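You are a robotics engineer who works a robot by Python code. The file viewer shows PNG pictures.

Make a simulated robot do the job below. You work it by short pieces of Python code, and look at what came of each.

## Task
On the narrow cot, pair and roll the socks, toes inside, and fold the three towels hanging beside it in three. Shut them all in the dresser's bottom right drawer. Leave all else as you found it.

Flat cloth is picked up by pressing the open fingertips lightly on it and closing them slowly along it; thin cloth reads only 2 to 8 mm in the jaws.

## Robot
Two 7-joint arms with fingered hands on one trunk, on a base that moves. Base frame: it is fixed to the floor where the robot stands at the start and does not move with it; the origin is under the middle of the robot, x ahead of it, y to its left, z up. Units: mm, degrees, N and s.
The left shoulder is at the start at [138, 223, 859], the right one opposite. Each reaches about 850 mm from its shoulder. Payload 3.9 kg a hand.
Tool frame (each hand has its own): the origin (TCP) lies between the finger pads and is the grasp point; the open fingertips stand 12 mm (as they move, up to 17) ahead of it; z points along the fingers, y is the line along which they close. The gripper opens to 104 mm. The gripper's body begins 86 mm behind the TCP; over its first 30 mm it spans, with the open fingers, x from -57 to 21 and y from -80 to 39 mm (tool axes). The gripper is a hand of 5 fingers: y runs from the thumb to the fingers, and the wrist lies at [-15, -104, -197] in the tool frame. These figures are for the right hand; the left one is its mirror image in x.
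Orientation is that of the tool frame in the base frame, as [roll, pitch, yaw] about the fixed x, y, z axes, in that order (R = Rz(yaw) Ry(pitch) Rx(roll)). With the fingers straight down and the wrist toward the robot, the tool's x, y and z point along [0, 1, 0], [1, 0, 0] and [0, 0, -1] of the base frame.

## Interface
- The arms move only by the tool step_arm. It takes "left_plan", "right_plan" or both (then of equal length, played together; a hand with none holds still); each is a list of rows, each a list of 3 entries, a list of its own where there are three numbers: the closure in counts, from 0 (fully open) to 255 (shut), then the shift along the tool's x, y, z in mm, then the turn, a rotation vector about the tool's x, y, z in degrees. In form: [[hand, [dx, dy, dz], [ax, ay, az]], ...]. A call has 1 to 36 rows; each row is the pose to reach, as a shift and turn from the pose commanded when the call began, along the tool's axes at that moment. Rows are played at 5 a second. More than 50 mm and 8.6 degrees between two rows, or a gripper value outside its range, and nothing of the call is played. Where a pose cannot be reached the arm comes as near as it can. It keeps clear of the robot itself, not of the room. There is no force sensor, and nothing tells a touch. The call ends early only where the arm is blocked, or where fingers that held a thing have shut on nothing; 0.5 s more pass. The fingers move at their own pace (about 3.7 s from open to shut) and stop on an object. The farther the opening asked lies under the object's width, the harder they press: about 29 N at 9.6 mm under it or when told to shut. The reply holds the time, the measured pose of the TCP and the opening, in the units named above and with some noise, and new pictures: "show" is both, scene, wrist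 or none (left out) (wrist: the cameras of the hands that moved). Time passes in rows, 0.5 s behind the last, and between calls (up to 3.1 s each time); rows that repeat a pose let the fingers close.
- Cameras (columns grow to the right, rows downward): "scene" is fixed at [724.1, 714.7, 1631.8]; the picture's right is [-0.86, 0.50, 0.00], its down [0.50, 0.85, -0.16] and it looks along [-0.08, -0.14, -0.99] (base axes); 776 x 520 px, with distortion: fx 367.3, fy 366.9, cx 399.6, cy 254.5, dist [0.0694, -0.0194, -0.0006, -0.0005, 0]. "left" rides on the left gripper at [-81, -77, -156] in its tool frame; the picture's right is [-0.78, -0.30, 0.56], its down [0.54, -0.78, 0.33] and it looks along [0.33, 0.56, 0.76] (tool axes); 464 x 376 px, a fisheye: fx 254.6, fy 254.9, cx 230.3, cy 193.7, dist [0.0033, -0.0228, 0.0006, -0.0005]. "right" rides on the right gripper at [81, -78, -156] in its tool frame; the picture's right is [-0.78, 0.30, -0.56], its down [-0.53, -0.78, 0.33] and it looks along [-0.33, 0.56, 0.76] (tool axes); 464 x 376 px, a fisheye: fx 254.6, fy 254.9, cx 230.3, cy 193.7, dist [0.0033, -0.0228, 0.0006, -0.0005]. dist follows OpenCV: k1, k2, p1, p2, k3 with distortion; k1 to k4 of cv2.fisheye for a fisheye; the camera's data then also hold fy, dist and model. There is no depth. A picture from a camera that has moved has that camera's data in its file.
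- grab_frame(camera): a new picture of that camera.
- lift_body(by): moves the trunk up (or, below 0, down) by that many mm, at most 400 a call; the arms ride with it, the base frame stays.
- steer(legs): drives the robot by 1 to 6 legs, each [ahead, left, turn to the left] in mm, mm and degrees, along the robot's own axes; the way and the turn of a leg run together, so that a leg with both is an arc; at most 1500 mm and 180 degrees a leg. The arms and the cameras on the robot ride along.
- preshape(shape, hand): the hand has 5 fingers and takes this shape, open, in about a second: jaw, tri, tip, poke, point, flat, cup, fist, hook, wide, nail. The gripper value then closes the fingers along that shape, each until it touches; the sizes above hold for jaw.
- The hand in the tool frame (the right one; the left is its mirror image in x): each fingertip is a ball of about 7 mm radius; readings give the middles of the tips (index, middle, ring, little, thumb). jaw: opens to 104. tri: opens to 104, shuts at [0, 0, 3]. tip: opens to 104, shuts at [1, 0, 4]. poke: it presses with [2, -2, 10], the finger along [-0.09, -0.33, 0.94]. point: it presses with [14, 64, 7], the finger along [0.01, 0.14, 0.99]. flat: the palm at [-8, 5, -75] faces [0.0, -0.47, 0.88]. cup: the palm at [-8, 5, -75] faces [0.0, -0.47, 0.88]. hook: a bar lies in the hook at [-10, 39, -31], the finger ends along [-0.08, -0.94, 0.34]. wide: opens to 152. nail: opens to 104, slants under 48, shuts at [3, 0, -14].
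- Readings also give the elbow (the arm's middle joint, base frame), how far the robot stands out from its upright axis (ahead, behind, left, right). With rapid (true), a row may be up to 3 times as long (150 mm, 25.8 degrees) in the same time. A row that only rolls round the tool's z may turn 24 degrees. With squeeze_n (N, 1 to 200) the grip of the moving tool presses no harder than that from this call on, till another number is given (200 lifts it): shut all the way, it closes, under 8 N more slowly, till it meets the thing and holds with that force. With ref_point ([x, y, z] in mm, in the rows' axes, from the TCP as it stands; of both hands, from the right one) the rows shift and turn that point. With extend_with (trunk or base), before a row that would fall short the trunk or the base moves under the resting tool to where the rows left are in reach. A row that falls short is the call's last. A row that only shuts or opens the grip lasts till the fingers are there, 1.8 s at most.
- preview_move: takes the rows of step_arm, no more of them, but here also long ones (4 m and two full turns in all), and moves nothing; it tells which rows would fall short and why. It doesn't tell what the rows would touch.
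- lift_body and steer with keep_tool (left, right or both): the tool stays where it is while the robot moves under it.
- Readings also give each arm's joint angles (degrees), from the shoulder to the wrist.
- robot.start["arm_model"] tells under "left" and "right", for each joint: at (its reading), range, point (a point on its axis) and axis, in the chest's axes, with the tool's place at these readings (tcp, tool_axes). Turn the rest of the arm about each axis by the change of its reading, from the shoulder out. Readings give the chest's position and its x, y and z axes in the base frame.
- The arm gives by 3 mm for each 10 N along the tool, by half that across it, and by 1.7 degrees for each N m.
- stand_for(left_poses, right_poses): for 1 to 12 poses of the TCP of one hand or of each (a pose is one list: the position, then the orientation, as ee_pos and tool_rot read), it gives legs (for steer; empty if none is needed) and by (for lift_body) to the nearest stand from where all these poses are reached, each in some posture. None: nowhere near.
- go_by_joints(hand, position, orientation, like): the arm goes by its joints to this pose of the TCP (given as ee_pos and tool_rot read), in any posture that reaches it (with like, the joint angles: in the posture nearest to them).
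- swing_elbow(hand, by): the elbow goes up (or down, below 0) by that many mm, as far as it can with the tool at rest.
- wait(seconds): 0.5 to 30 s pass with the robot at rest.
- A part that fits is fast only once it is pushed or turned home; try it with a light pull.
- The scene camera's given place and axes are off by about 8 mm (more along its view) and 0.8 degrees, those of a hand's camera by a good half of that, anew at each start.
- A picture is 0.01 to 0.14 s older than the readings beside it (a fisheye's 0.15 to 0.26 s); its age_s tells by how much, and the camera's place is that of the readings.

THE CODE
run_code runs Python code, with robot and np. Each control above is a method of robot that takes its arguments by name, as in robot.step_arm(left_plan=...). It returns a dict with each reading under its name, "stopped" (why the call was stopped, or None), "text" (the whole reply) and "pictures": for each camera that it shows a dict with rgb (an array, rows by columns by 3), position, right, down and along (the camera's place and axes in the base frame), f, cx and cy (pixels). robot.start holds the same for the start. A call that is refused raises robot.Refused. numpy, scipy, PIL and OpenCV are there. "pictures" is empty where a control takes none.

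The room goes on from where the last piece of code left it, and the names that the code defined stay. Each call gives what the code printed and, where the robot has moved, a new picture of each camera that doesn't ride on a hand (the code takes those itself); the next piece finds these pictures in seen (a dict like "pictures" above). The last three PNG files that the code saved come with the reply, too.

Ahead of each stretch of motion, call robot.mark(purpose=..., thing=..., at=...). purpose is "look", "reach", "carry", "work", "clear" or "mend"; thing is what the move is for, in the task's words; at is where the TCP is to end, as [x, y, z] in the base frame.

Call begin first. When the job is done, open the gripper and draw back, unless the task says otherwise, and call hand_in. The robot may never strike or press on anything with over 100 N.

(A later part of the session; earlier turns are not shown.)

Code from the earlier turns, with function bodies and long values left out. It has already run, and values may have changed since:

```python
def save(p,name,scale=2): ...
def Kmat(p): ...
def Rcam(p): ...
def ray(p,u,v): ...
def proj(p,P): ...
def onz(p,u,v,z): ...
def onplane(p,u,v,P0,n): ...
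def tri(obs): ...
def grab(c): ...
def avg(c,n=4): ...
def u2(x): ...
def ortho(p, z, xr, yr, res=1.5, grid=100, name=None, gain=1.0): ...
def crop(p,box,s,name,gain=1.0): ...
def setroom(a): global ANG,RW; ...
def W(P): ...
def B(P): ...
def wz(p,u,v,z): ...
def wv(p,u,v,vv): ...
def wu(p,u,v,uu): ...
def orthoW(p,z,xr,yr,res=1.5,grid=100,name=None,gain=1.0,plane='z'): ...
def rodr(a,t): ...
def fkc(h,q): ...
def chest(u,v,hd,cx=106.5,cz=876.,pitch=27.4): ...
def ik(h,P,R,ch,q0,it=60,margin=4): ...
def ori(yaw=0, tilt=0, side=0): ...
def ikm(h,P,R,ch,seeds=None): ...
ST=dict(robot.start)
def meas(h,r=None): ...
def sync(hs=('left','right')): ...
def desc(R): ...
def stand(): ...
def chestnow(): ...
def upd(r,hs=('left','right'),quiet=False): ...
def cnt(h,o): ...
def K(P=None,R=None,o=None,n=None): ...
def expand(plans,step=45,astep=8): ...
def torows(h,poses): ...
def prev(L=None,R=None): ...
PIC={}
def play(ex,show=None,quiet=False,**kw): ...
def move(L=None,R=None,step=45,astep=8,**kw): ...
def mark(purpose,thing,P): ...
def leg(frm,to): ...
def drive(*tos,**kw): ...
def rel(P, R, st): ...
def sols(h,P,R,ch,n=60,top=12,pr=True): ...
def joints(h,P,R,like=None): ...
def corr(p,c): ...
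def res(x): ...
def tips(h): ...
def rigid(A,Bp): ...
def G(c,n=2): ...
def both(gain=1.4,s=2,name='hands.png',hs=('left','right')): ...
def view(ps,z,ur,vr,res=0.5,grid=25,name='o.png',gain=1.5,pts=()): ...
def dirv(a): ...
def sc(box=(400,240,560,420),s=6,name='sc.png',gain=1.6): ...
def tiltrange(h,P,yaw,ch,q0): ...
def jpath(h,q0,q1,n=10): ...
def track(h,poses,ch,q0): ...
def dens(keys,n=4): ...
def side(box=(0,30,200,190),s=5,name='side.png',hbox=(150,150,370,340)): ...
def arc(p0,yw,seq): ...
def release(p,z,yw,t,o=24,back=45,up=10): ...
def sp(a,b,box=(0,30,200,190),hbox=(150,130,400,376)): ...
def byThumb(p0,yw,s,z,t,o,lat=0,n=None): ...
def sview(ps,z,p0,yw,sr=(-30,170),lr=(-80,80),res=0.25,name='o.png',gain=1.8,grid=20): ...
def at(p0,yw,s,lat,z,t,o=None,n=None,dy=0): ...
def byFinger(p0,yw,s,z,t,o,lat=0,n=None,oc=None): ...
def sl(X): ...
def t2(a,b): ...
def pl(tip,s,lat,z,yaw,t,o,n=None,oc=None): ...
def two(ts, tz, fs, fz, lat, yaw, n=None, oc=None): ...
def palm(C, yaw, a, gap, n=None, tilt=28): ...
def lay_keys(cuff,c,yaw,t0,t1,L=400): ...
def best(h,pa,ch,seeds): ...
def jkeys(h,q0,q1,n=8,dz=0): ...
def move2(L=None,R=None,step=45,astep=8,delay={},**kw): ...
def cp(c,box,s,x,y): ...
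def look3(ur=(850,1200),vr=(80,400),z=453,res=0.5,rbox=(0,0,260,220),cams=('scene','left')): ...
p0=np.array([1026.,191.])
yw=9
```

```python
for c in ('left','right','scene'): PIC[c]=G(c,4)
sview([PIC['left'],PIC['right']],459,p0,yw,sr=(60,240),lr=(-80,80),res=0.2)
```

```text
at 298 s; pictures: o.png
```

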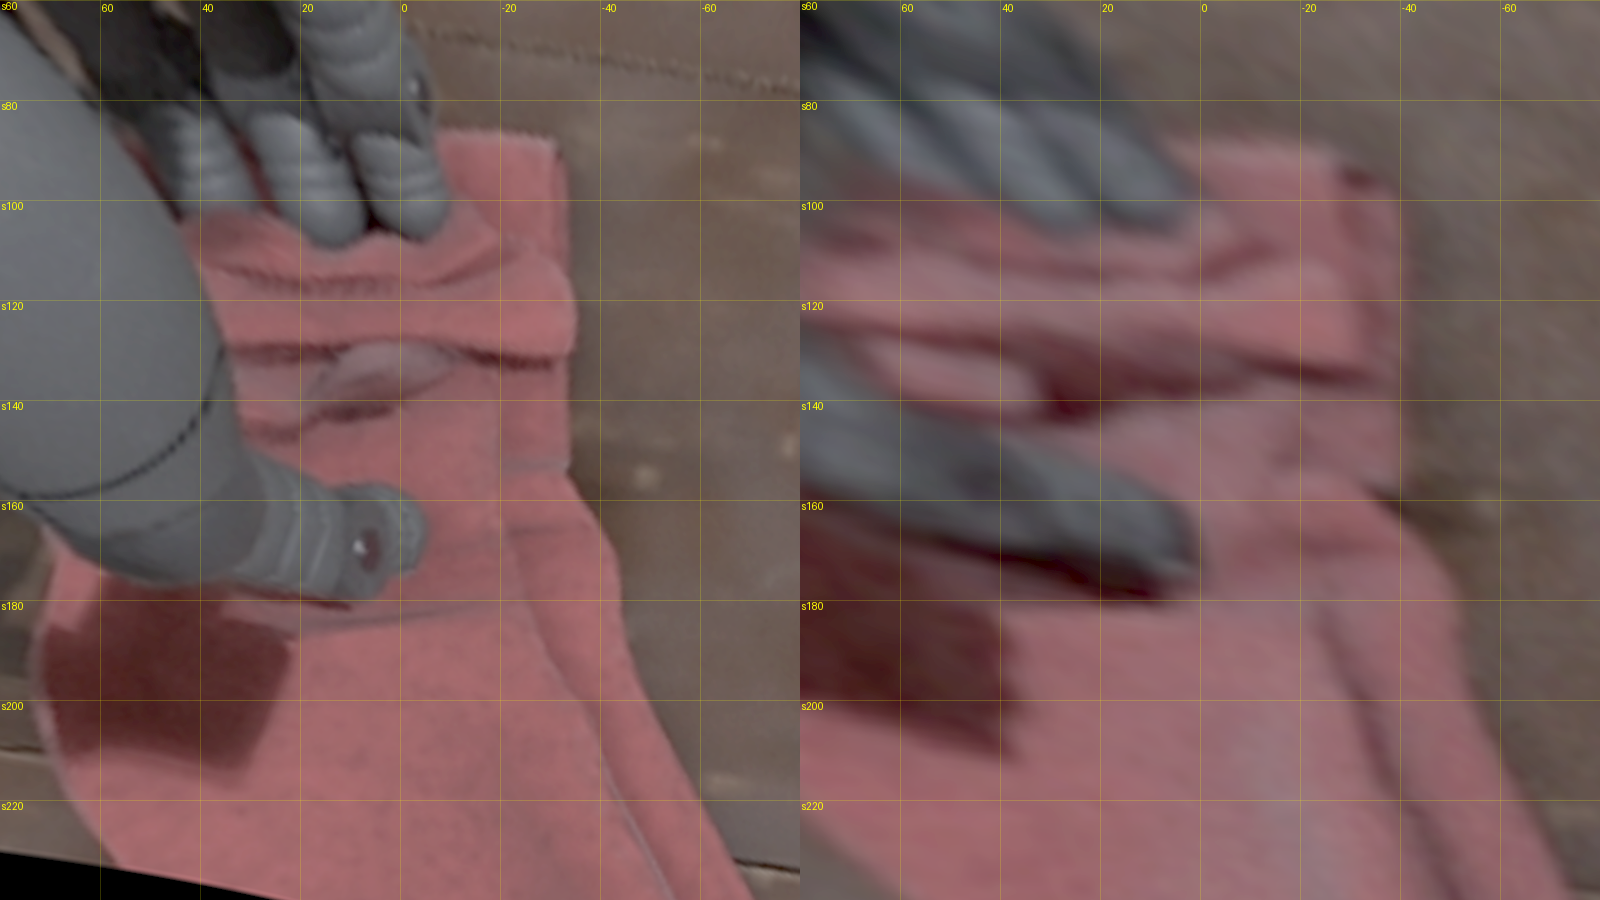

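```python
la=3
ks=[two(162,486,109,467,-1,9,n=2),two(146,488,109,467,0,9,n=2),two(132,481,108,467,la,9,n=2),two(127,465,107,468,la,9,n=3),
    two(127,464.5,99,479,la,9,n=2),two(127,464,74,478,la,9,n=3),two(127,464,68,456.5,la,9,n=3)]
r=prev(L=ks)
if 'every row' in r['text']:
    mark('work','red socks',ks[-1]['P'])
    r=move(L=ks); side(box=(60,60,260,200),hbox=(130,110,380,340))
```

```text
every row is in reach
left fingertips at the last pose, as now bent (base frame): [[822.0, 524.0, 457.0], [812.0, 538.0, 457.0], [804.0, 553.0, 460.0], [799.0, 568.0, 473.0], [768.0, 499.0, 464.0]]
t=303.1 stand=[271.2  45.4   0.1] chestz=876.4
 left: P=[929.6 177.8 464.9] err=[ 0.  -1.   1.2] yaw9 z[-0.11, -0.02, -0.99] open=47.2 elbow=[649. 413. 690.] q=[81, 30, -70, 89, 31, -75, 66]
at 303 s; pictures: scene, side.png
```

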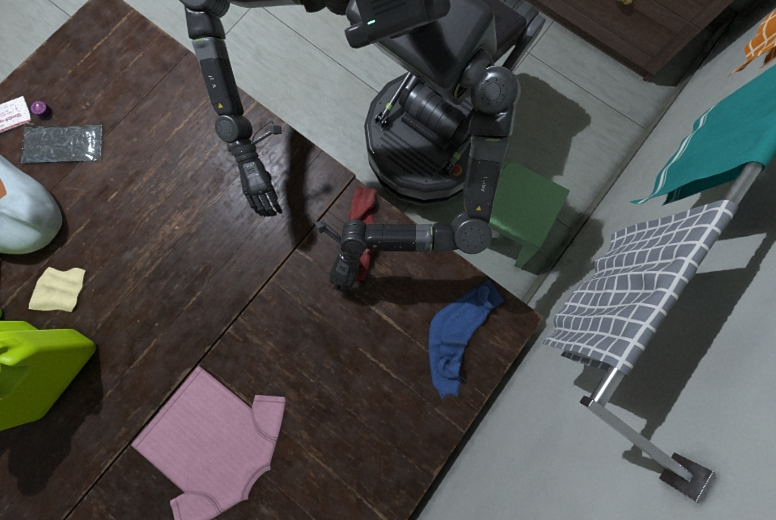

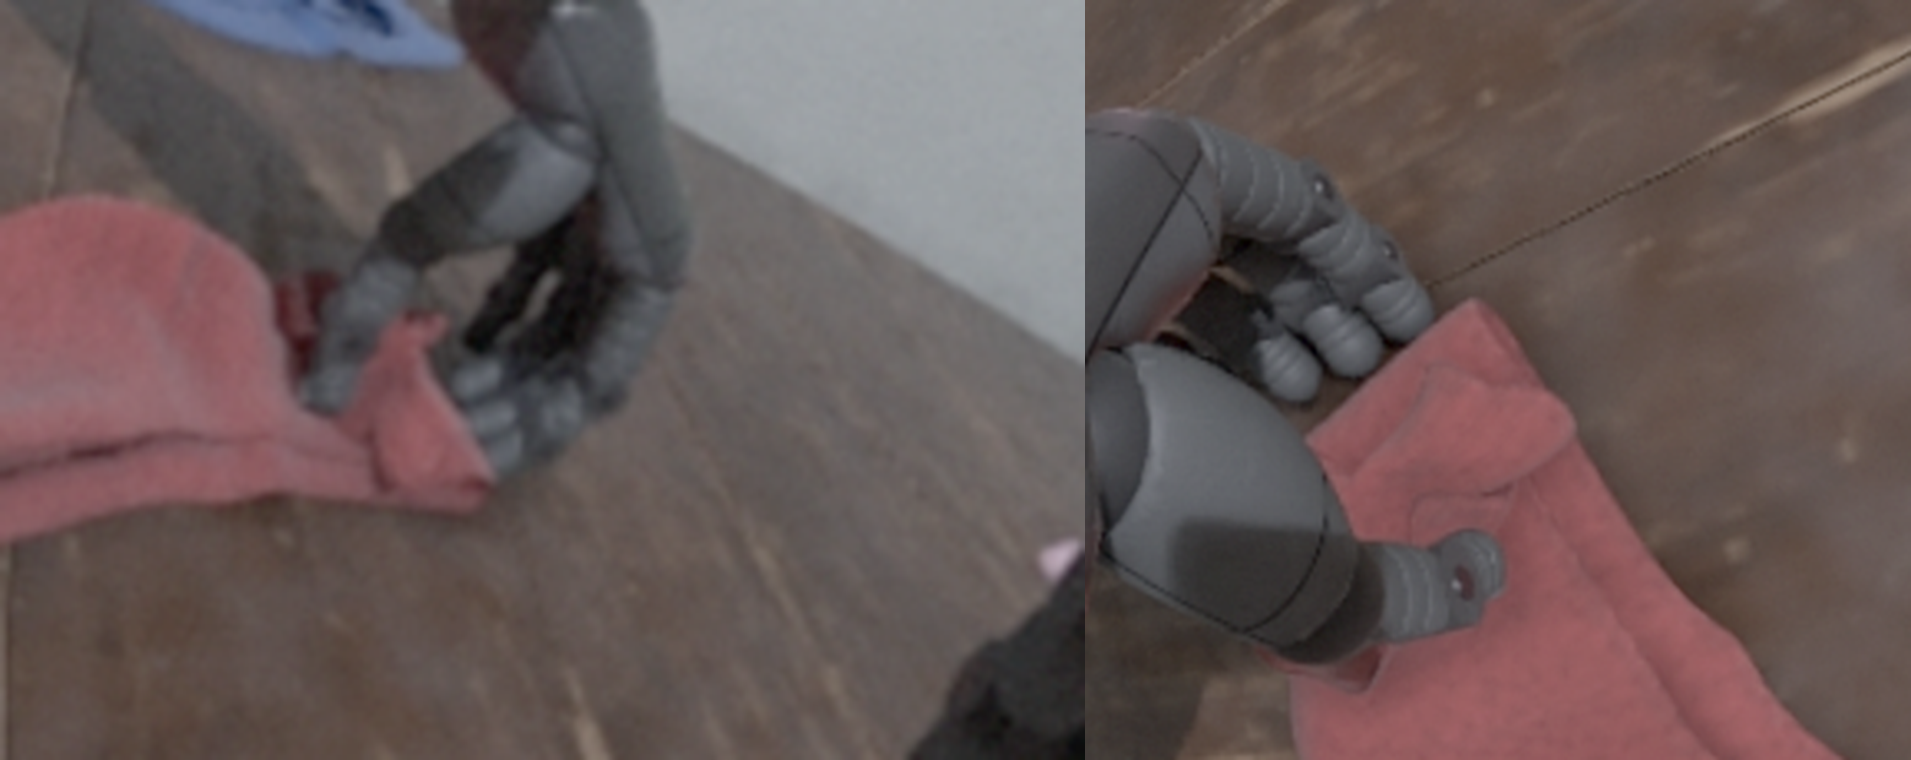

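```python
ks=[two(127,463,85,456.5,la,9,n=4),two(126,463,101,457.5,la,9,n=4),pl('c',113,la,463,9,-10,0,n=3),K(n=2)]
mark('work','red socks',ks[-2]['P'])
r=move(L=ks); side(box=(60,60,260,200),hbox=(130,110,380,340),name='a.png')
if ST['left_opening']>3:
    r=move(L=[pl('c',108,la,476,9,-6,0,n=2),pl('c',85,la+4,490,10,2,0,n=2),pl('c',55,la+10,495,11,8,0,n=2)])
    side(box=(60,60,260,200),hbox=(130,110,380,340)); sc((310,170,400,310),7)
```

```text
t=306.5 stand=[271.2  45.4   0.1] chestz=876.3
 left: P=[913.2 175.6 463.7] err=[-0.7 -0.7  0.7] yaw9 z[-0.17, -0.03, -0.98] open=13.4 elbow=[648. 415. 689.] q=[80, 30, -69, 90, 34, -78, 65]
t=313.7 stand=[271.2  45.4   0.1] chestz=876.1
 left: P=[968.9 195.2 495. ] err=[-0.7 -0.   0. ] yaw11 z[0.13, 0.03, -0.99] open=11.6 elbow=[647. 422. 694.] q=[81, 32, -71, 92, 17, -73, 73]
at 314 s; pictures: scene, a.png, side.png, sc.png
```

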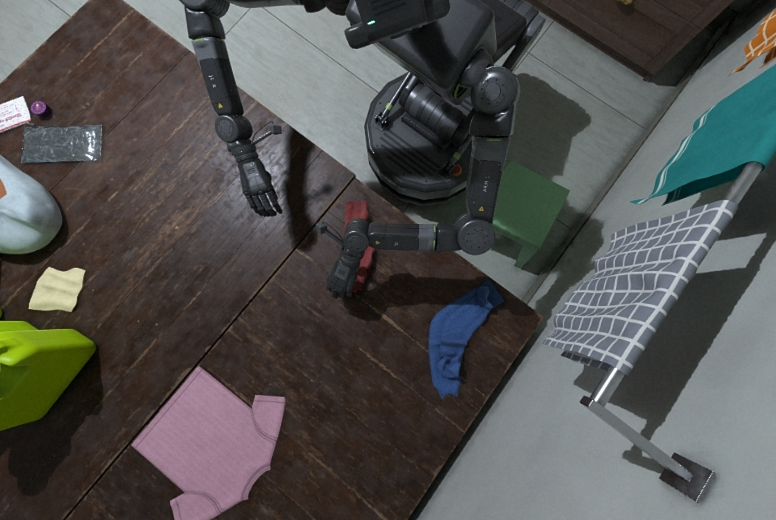

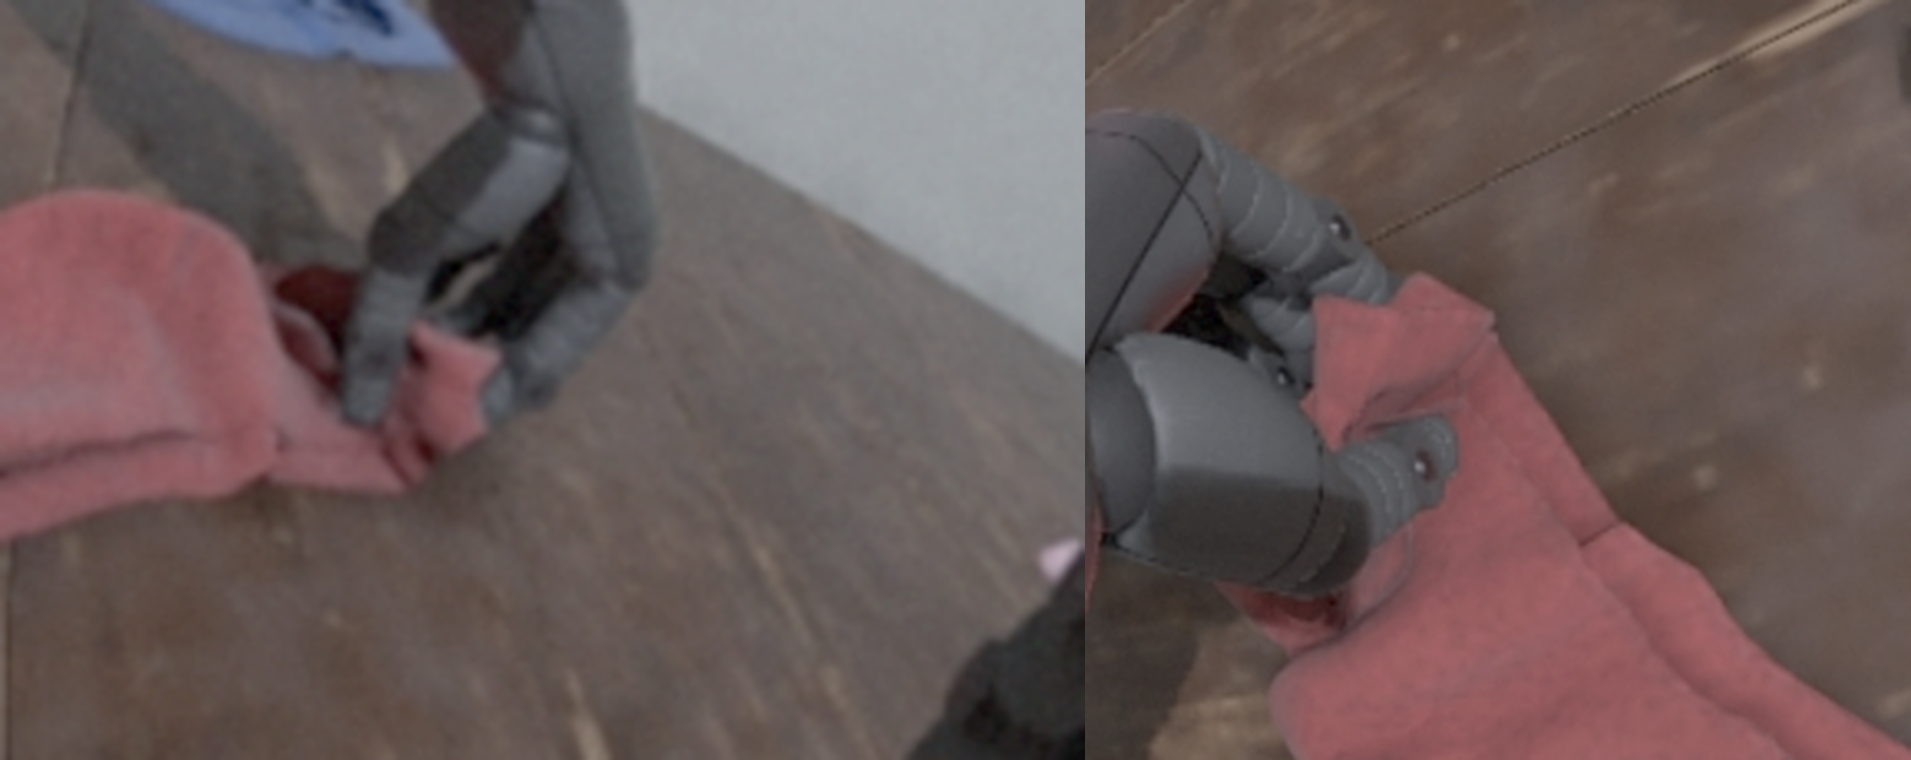

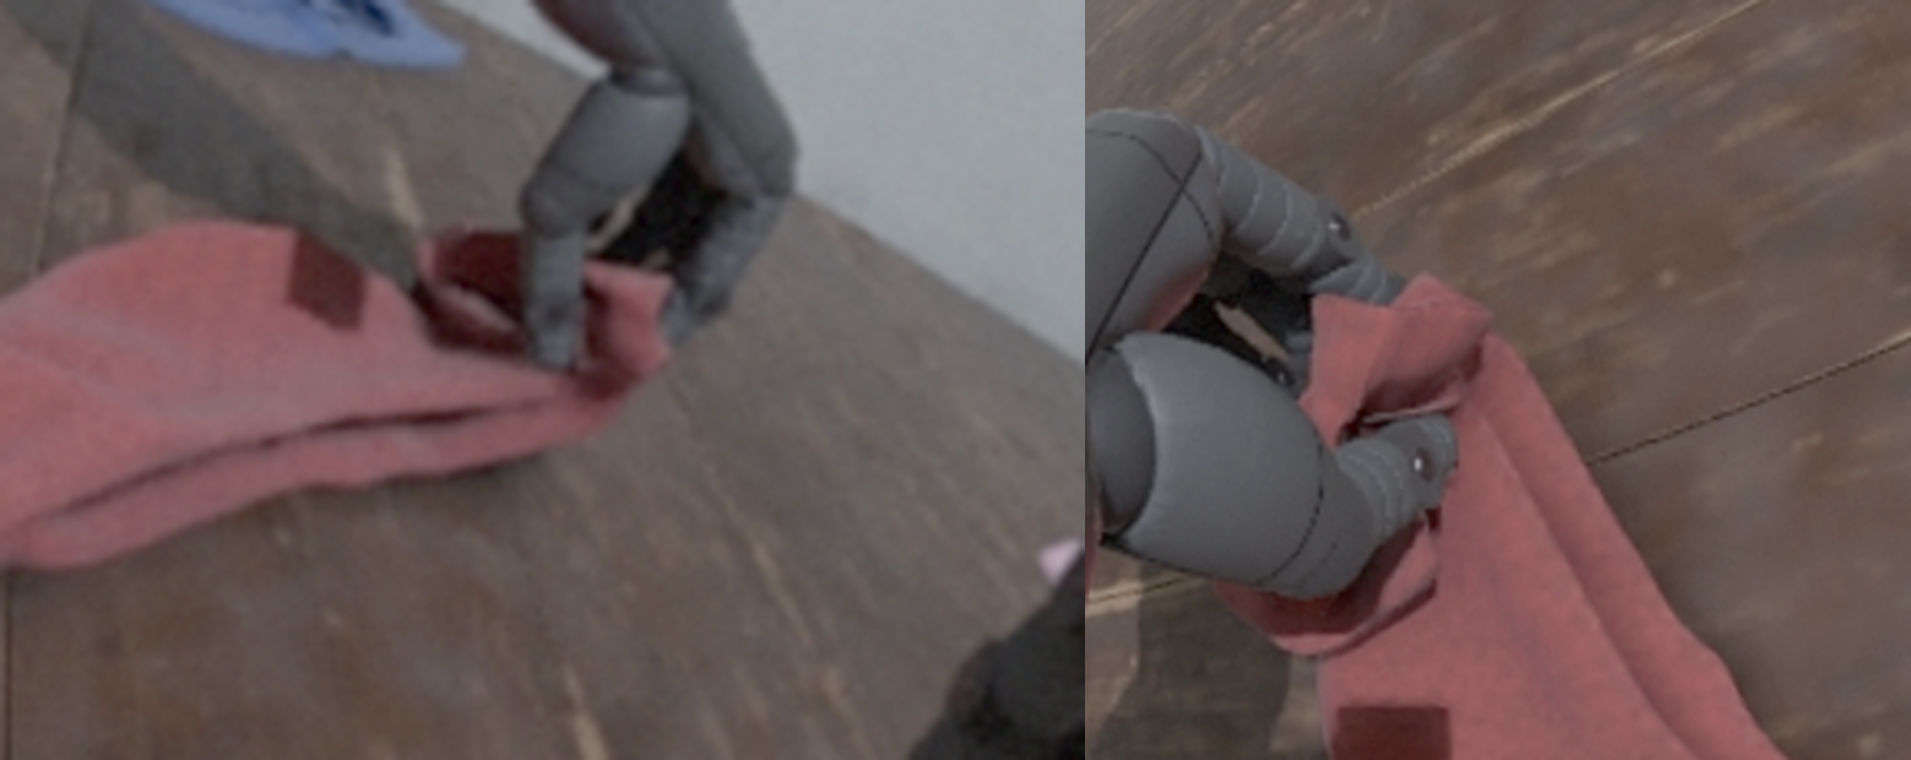

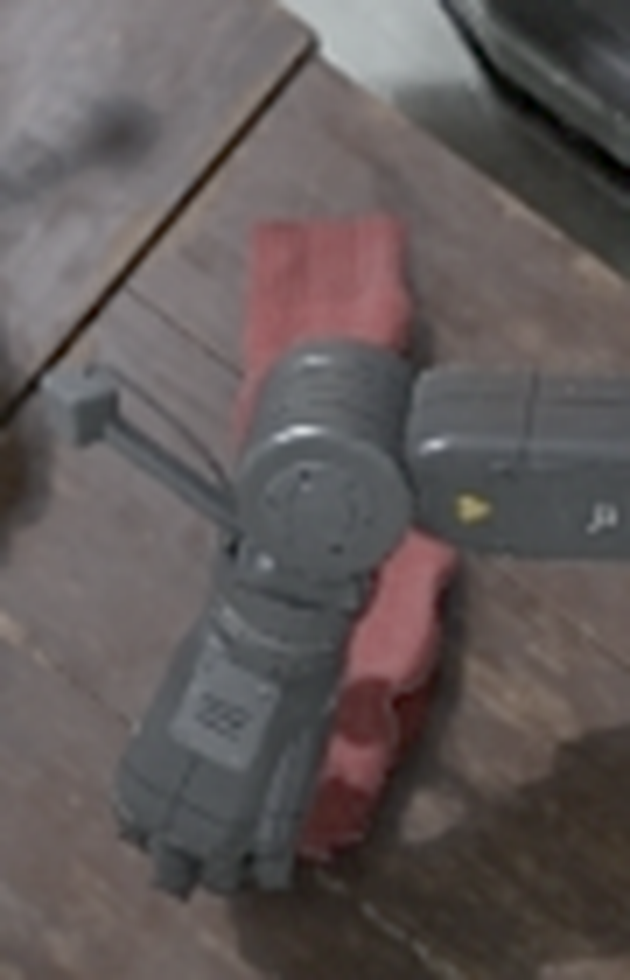

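```python
p0=np.array([969.6,195.2]); yw=17; d_=dirv(yw)
ks=[pl('c',14,0,497,14,24,0),pl('c',33,0,491,17,40,0),pl('c',43,0,481,18,48,0,n=2)]
r=prev(L=ks+[two(58,468,43,481,0,18),two(105,470,47,472,0,18)])
mark('work','red socks',ks[-1]['P'])
r=move(L=ks,step=20)
side(box=(60,60,260,200),hbox=(130,110,380,340),name='a.png')
```

```text
every row is in reach
left fingertips at the last pose, as now bent (base frame): [[780.0, 501.0, 472.0], [769.0, 514.0, 473.0], [755.0, 525.0, 474.0], [746.0, 536.0, 487.0], [763.0, 493.0, 475.0]]
t=316.4 stand=[271.2  45.4   0.1] chestz=875.8
 left: P=[927.5 182.2 481.3] err=[-1.  -0.4  0.3] yaw18 z[0.71, 0.23, -0.67] open=11.6 elbow=[602. 397. 627.] q=[67, 27, -84, 93, -43, -87, 104]
at 316 s; pictures: scene, a.png
```

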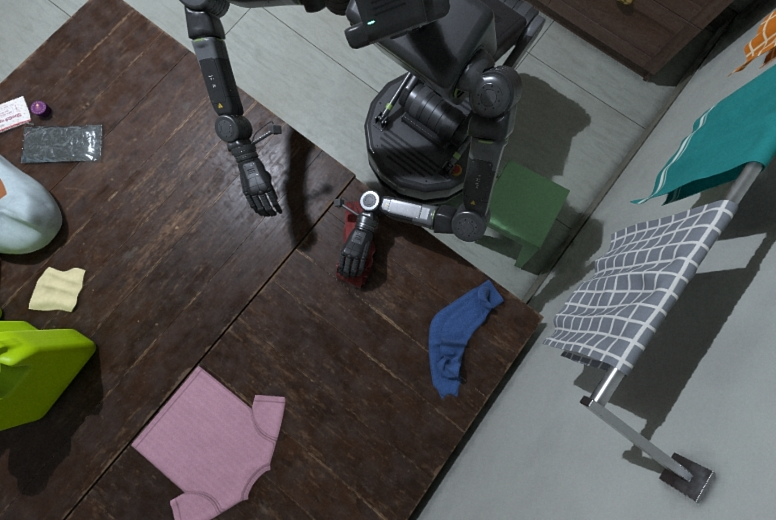

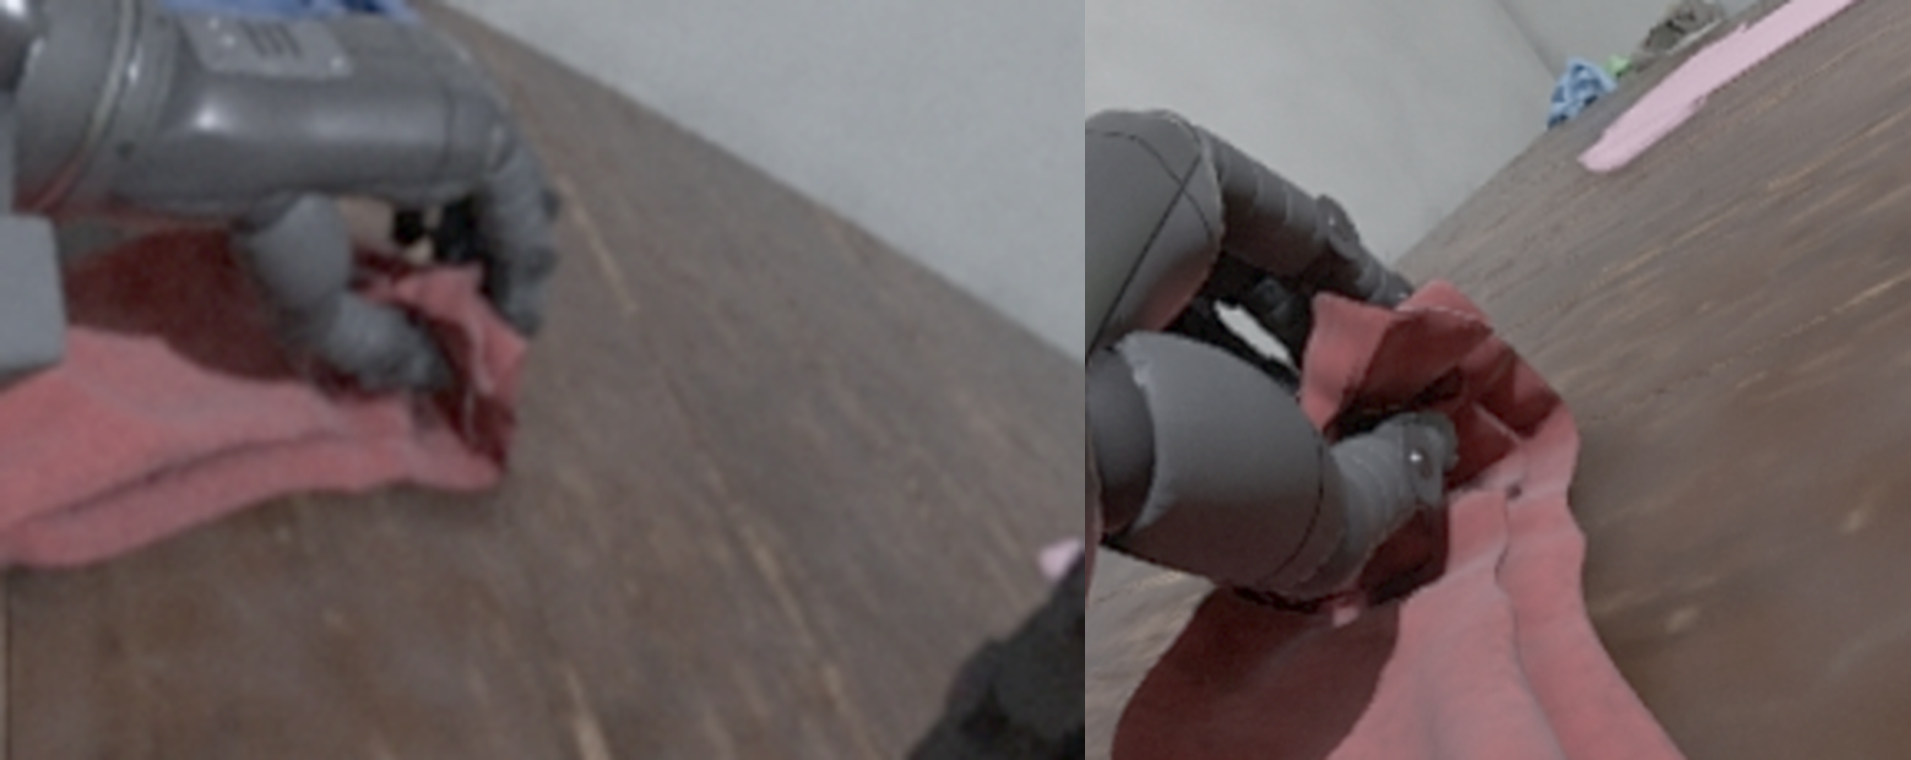

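```python
ks=[two(66,471,42,487,0,18,n=2),two(86,472,49,480,0,18,n=3),two(112,476,52,473,0,18,n=4)]
mark('work','red socks',ks[-1]['P'])
r=move(L=ks)
side(box=(60,60,260,200),hbox=(130,110,380,340),name='a.png')
sview([PIC['left'],PIC['right']],463,p0,yw,sr=(-10,170),lr=(-80,80),res=0.2)
```

```text
t=318.6 stand=[271.2  45.4   0.1] chestz=876.6
 left: P=[890.5 171.1 478.2] err=[-0.8 -0.2  0.2] yaw18 z[-0.03, -0.01, -1.0] open=43.3 elbow=[629. 411. 662.] q=[74, 29, -66, 101, 19, -88, 78]
at 319 s; pictures: scene, a.png, o.png
```

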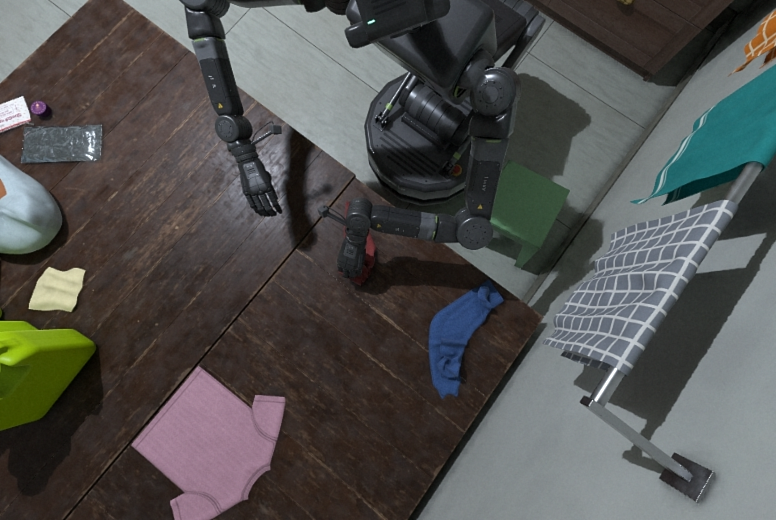

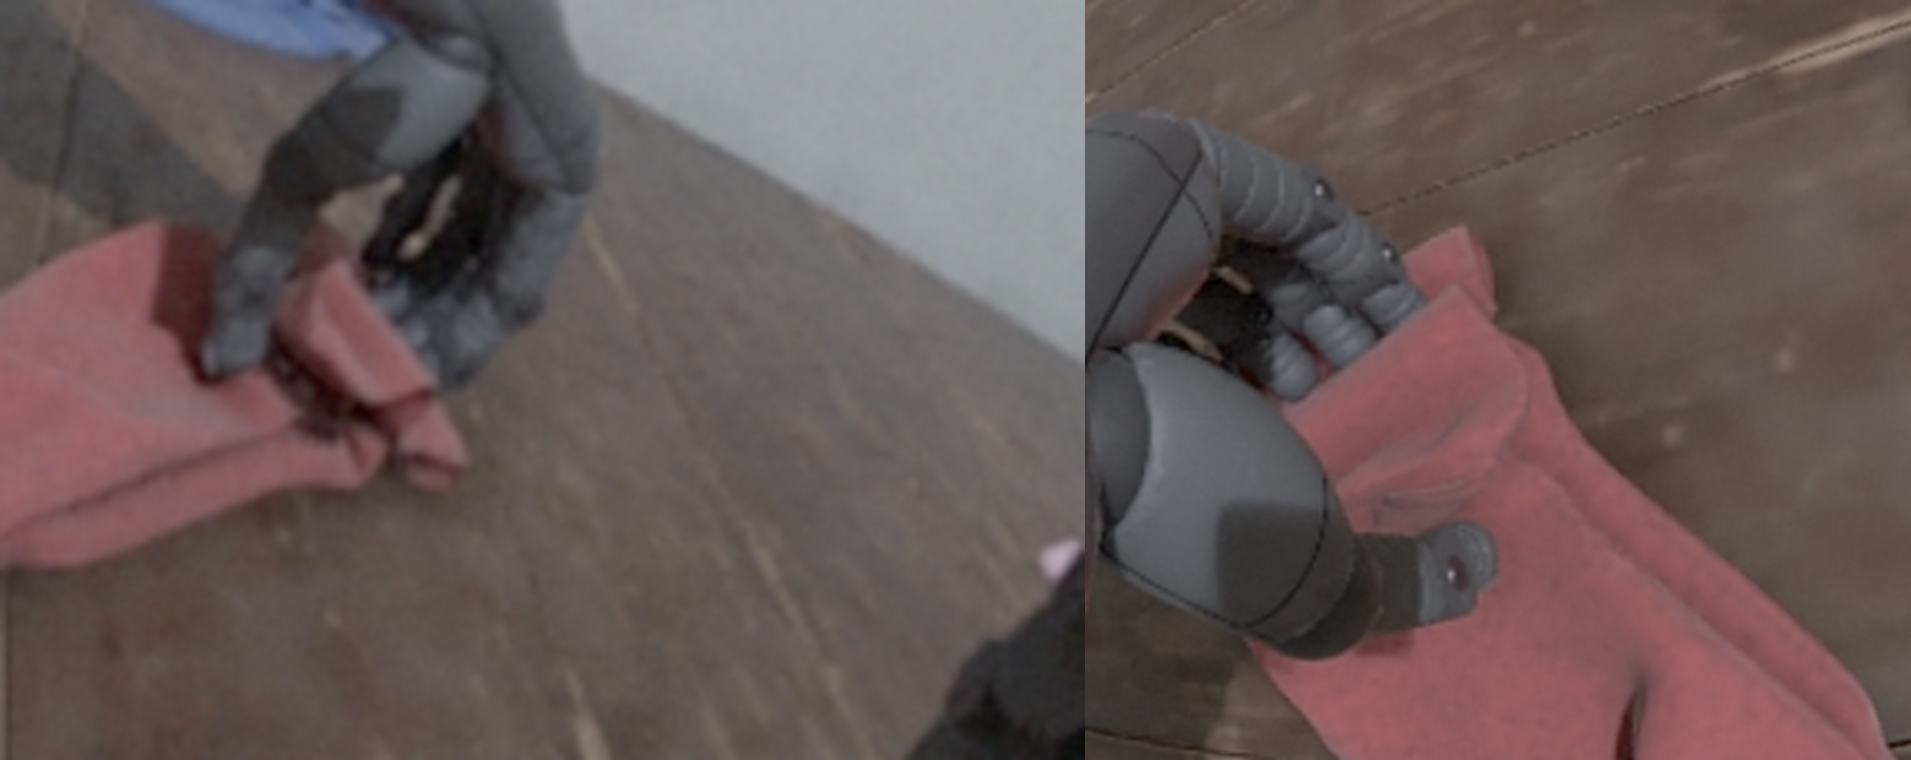

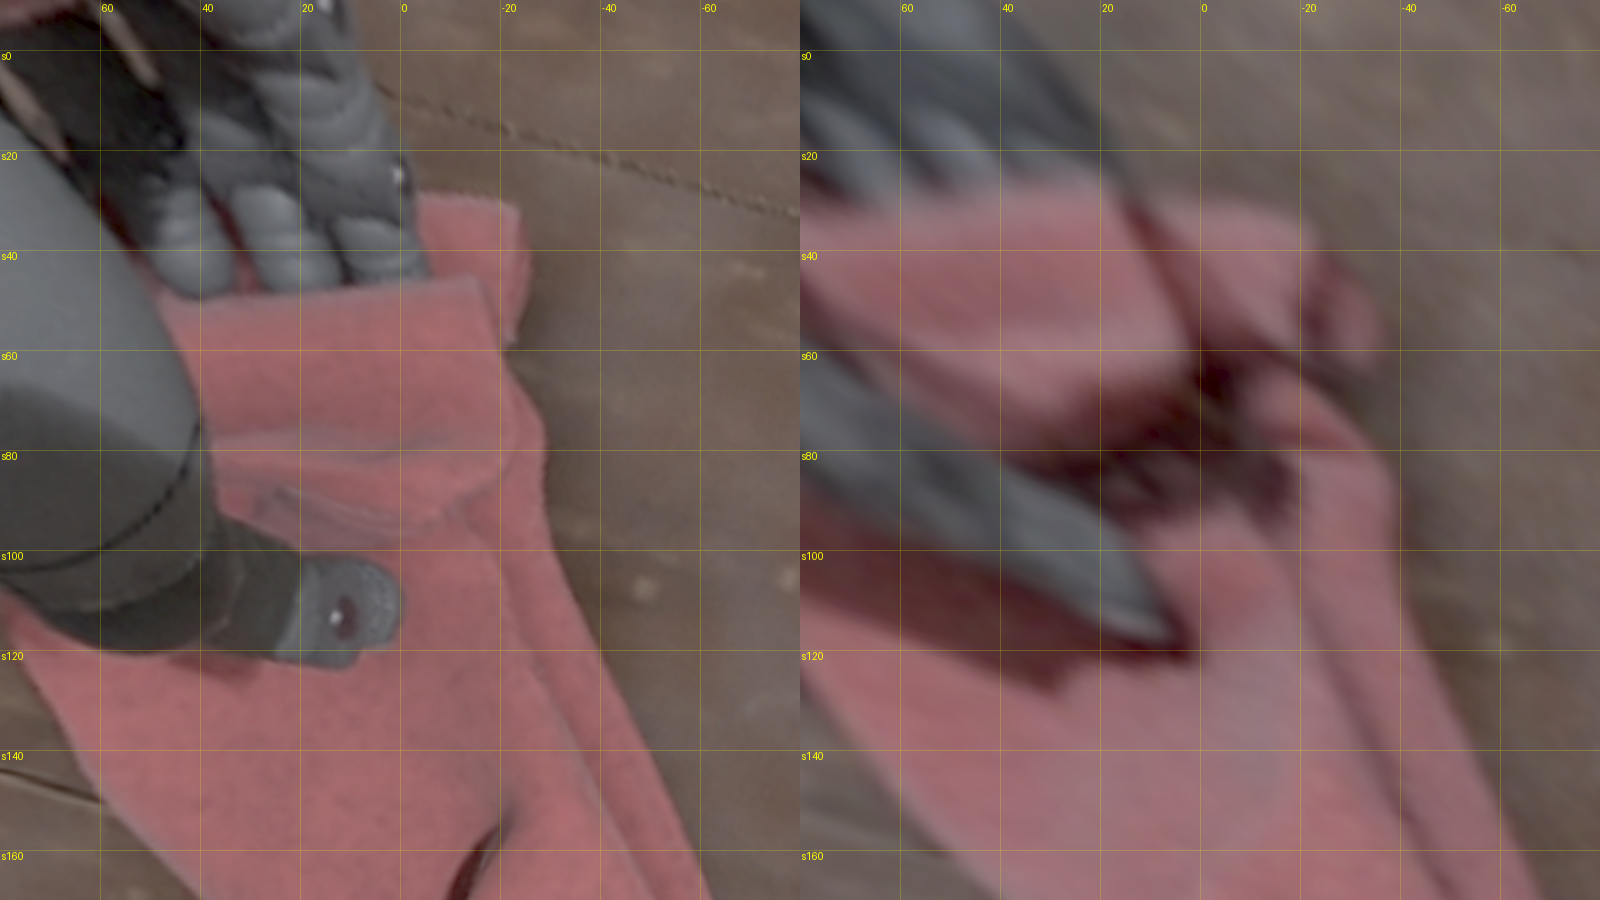

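```python
la=6
ks=[two(104,468,52,473,2,18,n=2),two(76,467,52,473,la,18,n=4),two(80,469,52,473,la,18,n=1),two(122,468,52,473,la,18,n=5),two(124,463,52,473,la,18,n=1)]
mark('work','red socks',ks[-1]['P'])
r=move(L=ks)
side(box=(60,60,260,200),hbox=(130,110,380,340),name='a.png')
r=move(L=[two(124,463,53,482,la,18,n=2),two(124,463,66,486,la,18,n=2),two(124,463,77,482,la,18,n=2),two(124,464,78,474,la,18,n=2)])
side(box=(60,60,260,200),hbox=(130,110,380,340),name='b.png')
sview([PIC['left'],PIC['right']],465,p0,yw,sr=(-10,170),lr=(-80,80),res=0.2)
```

```text
t=321.8 stand=[271.2  45.4   0.1] chestz=875.9
 left: P=[882.3 174.9 471.8] err=[-0.9 -0.2  0.3] yaw18 z[0.14, 0.05, -0.99] open=56.2 elbow=[611. 419. 650.] q=[70, 31, -70, 106, 4, -88, 84]
t=324.1 stand=[271.2  45.4   0.1] chestz=876.3
 left: P=[869.9 170.6 472.4] err=[-0.6 -0.5 -0. ] yaw18 z[0.22, 0.07, -0.97] open=32.8 elbow=[605. 419. 644.] q=[68, 31, -73, 109, -3, -90, 87]
at 324 s; pictures: scene, a.png, b.png, o.png
```

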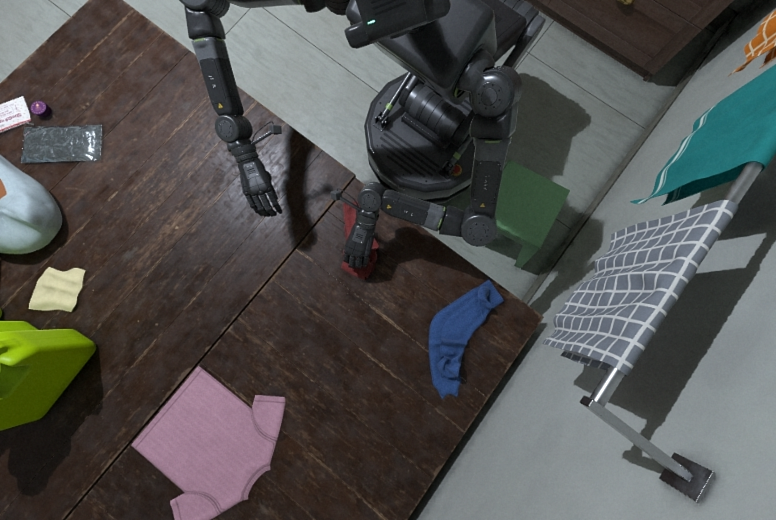

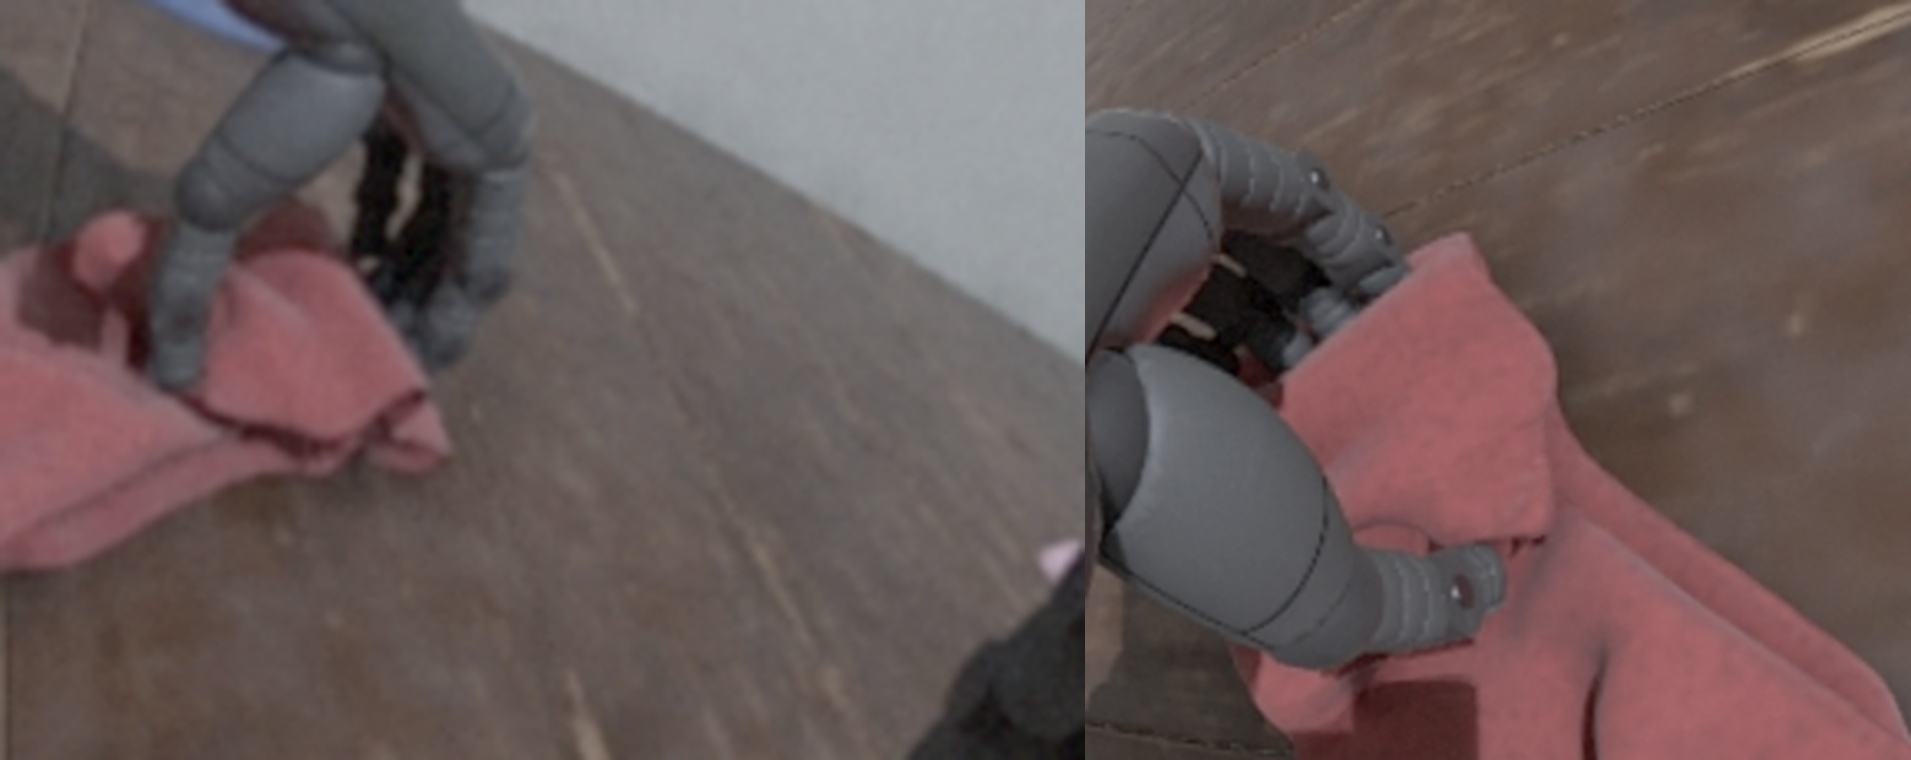

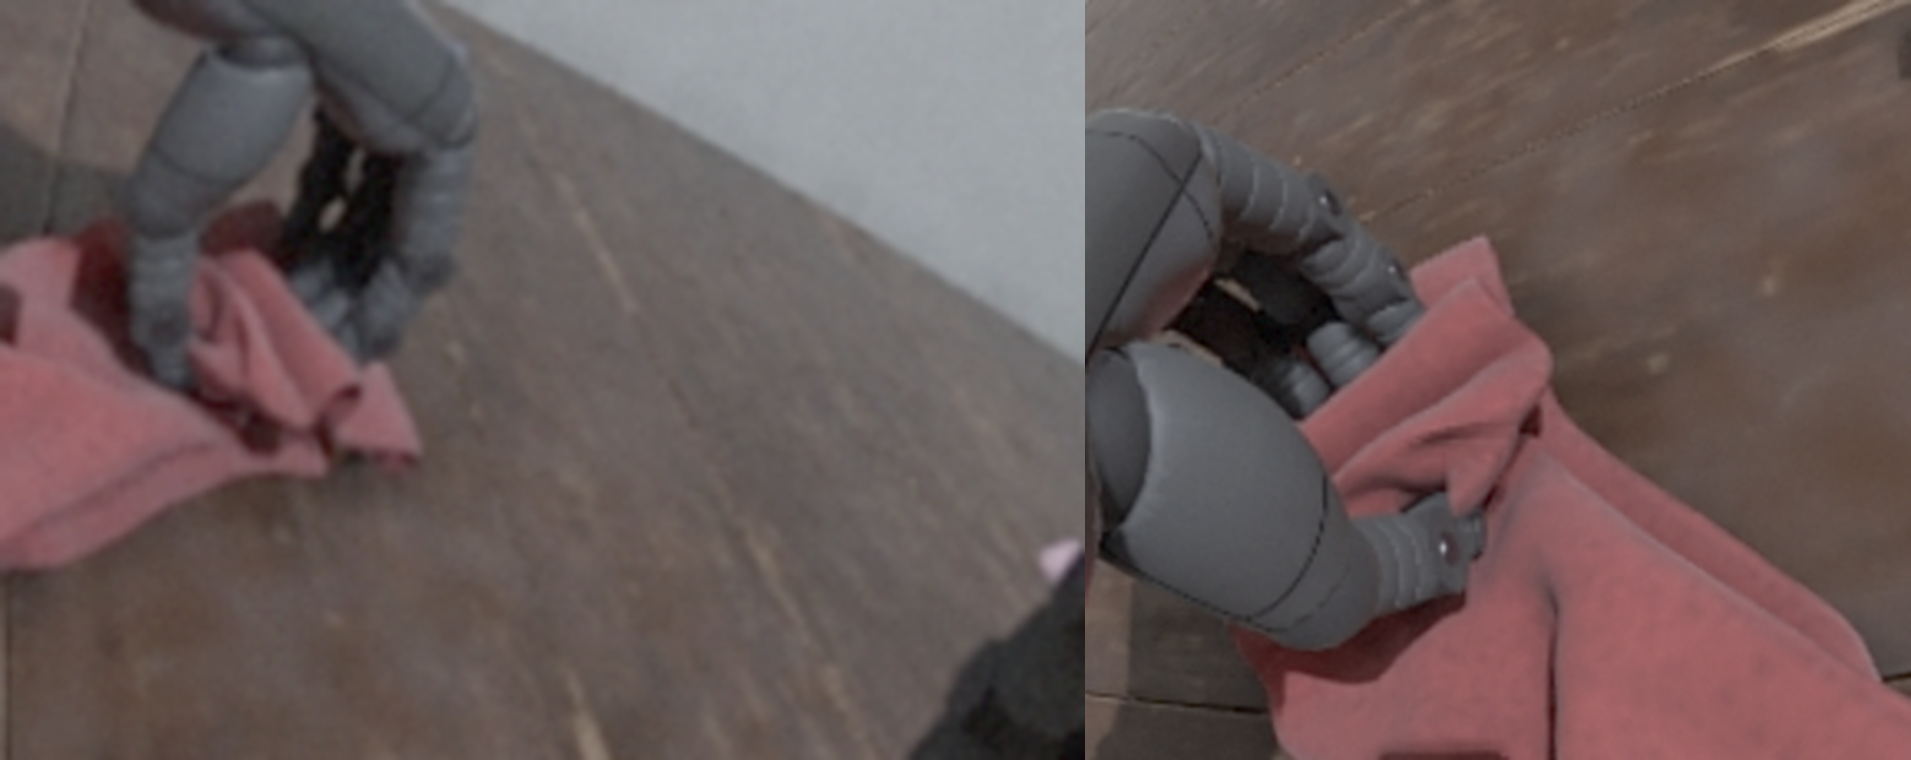

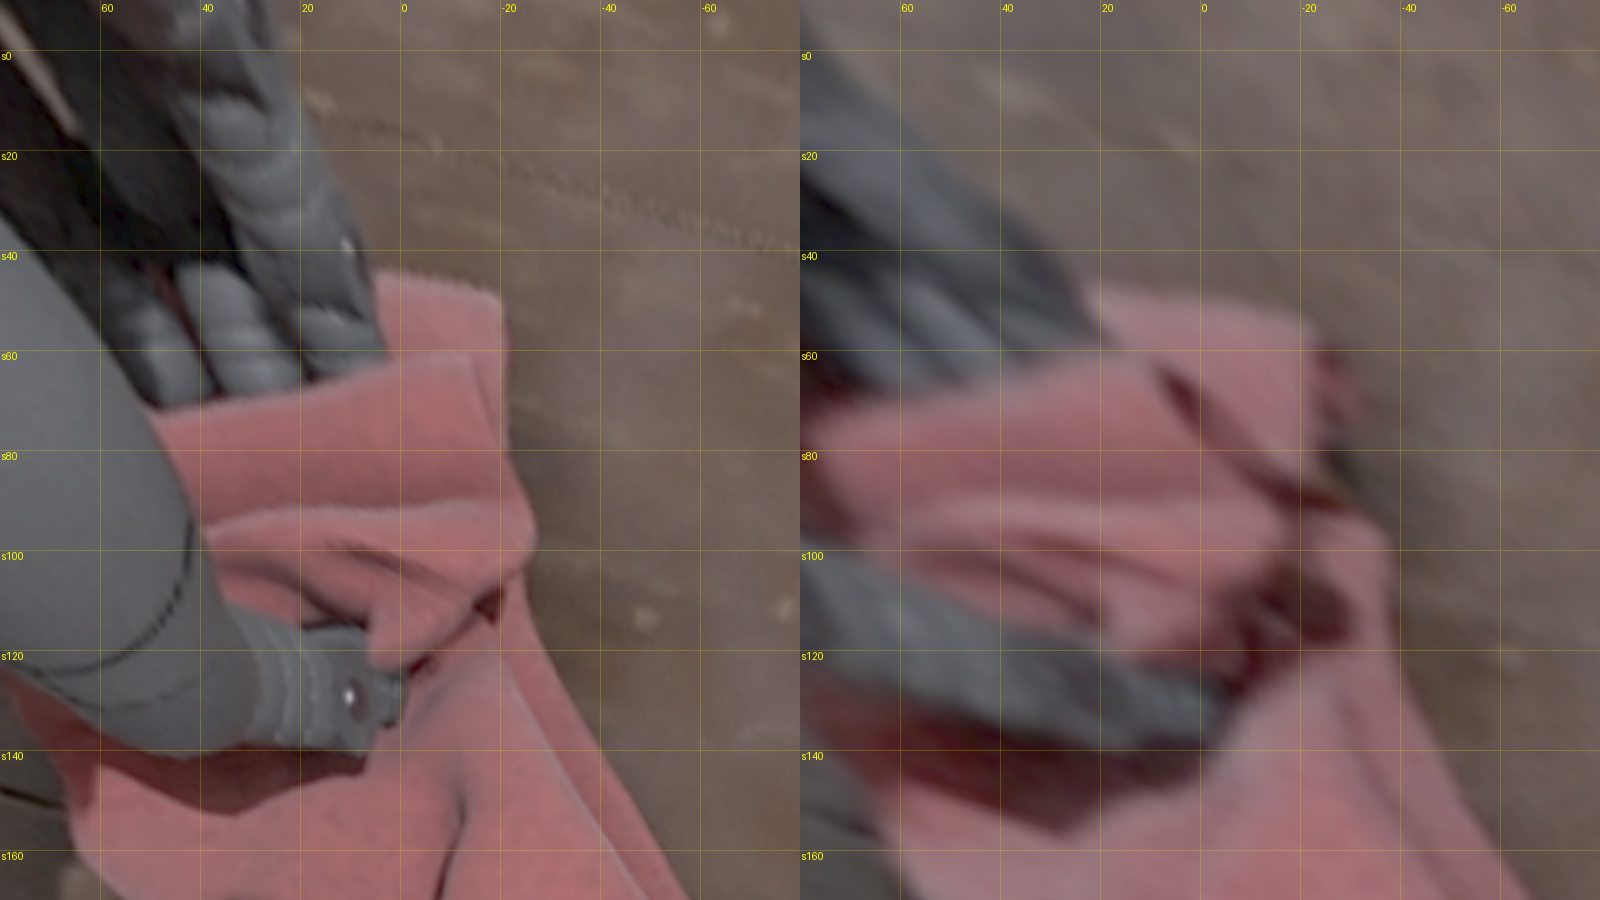

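```python
ks=[two(134,472,78,474,la,18,n=2),two(130,493,78,474,la,18,n=2),two(108,492,78,474,la,18,n=3),two(101,472,78,473,la,18,n=3)]
ks+=[pl('c',88,la,475,18,0,0,n=4),K(n=2)]
r=prev(L=ks)
mark('mend','red socks',ks[-2]['P'])
r=move(L=ks)
side(box=(60,60,260,200),hbox=(130,110,380,340),name='a.png')
if ST['left_opening']>2:
    r=move(L=[pl('c',70,la,495,18,5,0,n=2),pl('c',35,la,520,18,15,0,n=2),pl('c',15,la,540,18,25,0,n=2)])
    side(box=(60,20,300,200),hbox=(130,110,380,376),name='b.png'); sc((310,170,400,310),7)
```

```text
every row is in reach
left fingertips at the last pose, as now bent (base frame): [[774.0, 504.0, 471.0], [763.0, 517.0, 471.0], [754.0, 530.0, 474.0], [745.0, 543.0, 487.0], [734.0, 478.0, 472.0]]
t=328.5 stand=[271.2  45.4   0.1] chestz=875.8
 left: P=[883.5 175.  474.9] err=[-0.2 -0.3 -0.1] yaw18 z[0.0, 0.0, -1.0] open=3.9 elbow=[621. 417. 658.] q=[72, 31, -66, 103, 16, -88, 79]
t=330.3 stand=[271.2  45.4   0.1] chestz=875.9
 left: P=[953.2 196.  540.1] err=[-0.3 -0.6  0.1] yaw18 z[0.4, 0.13, -0.91] open=1.5 elbow=[631. 422. 673.] q=[76, 32, -71, 103, -6, -85, 84]
at 330 s; pictures: scene, a.png, b.png, sc.png
```

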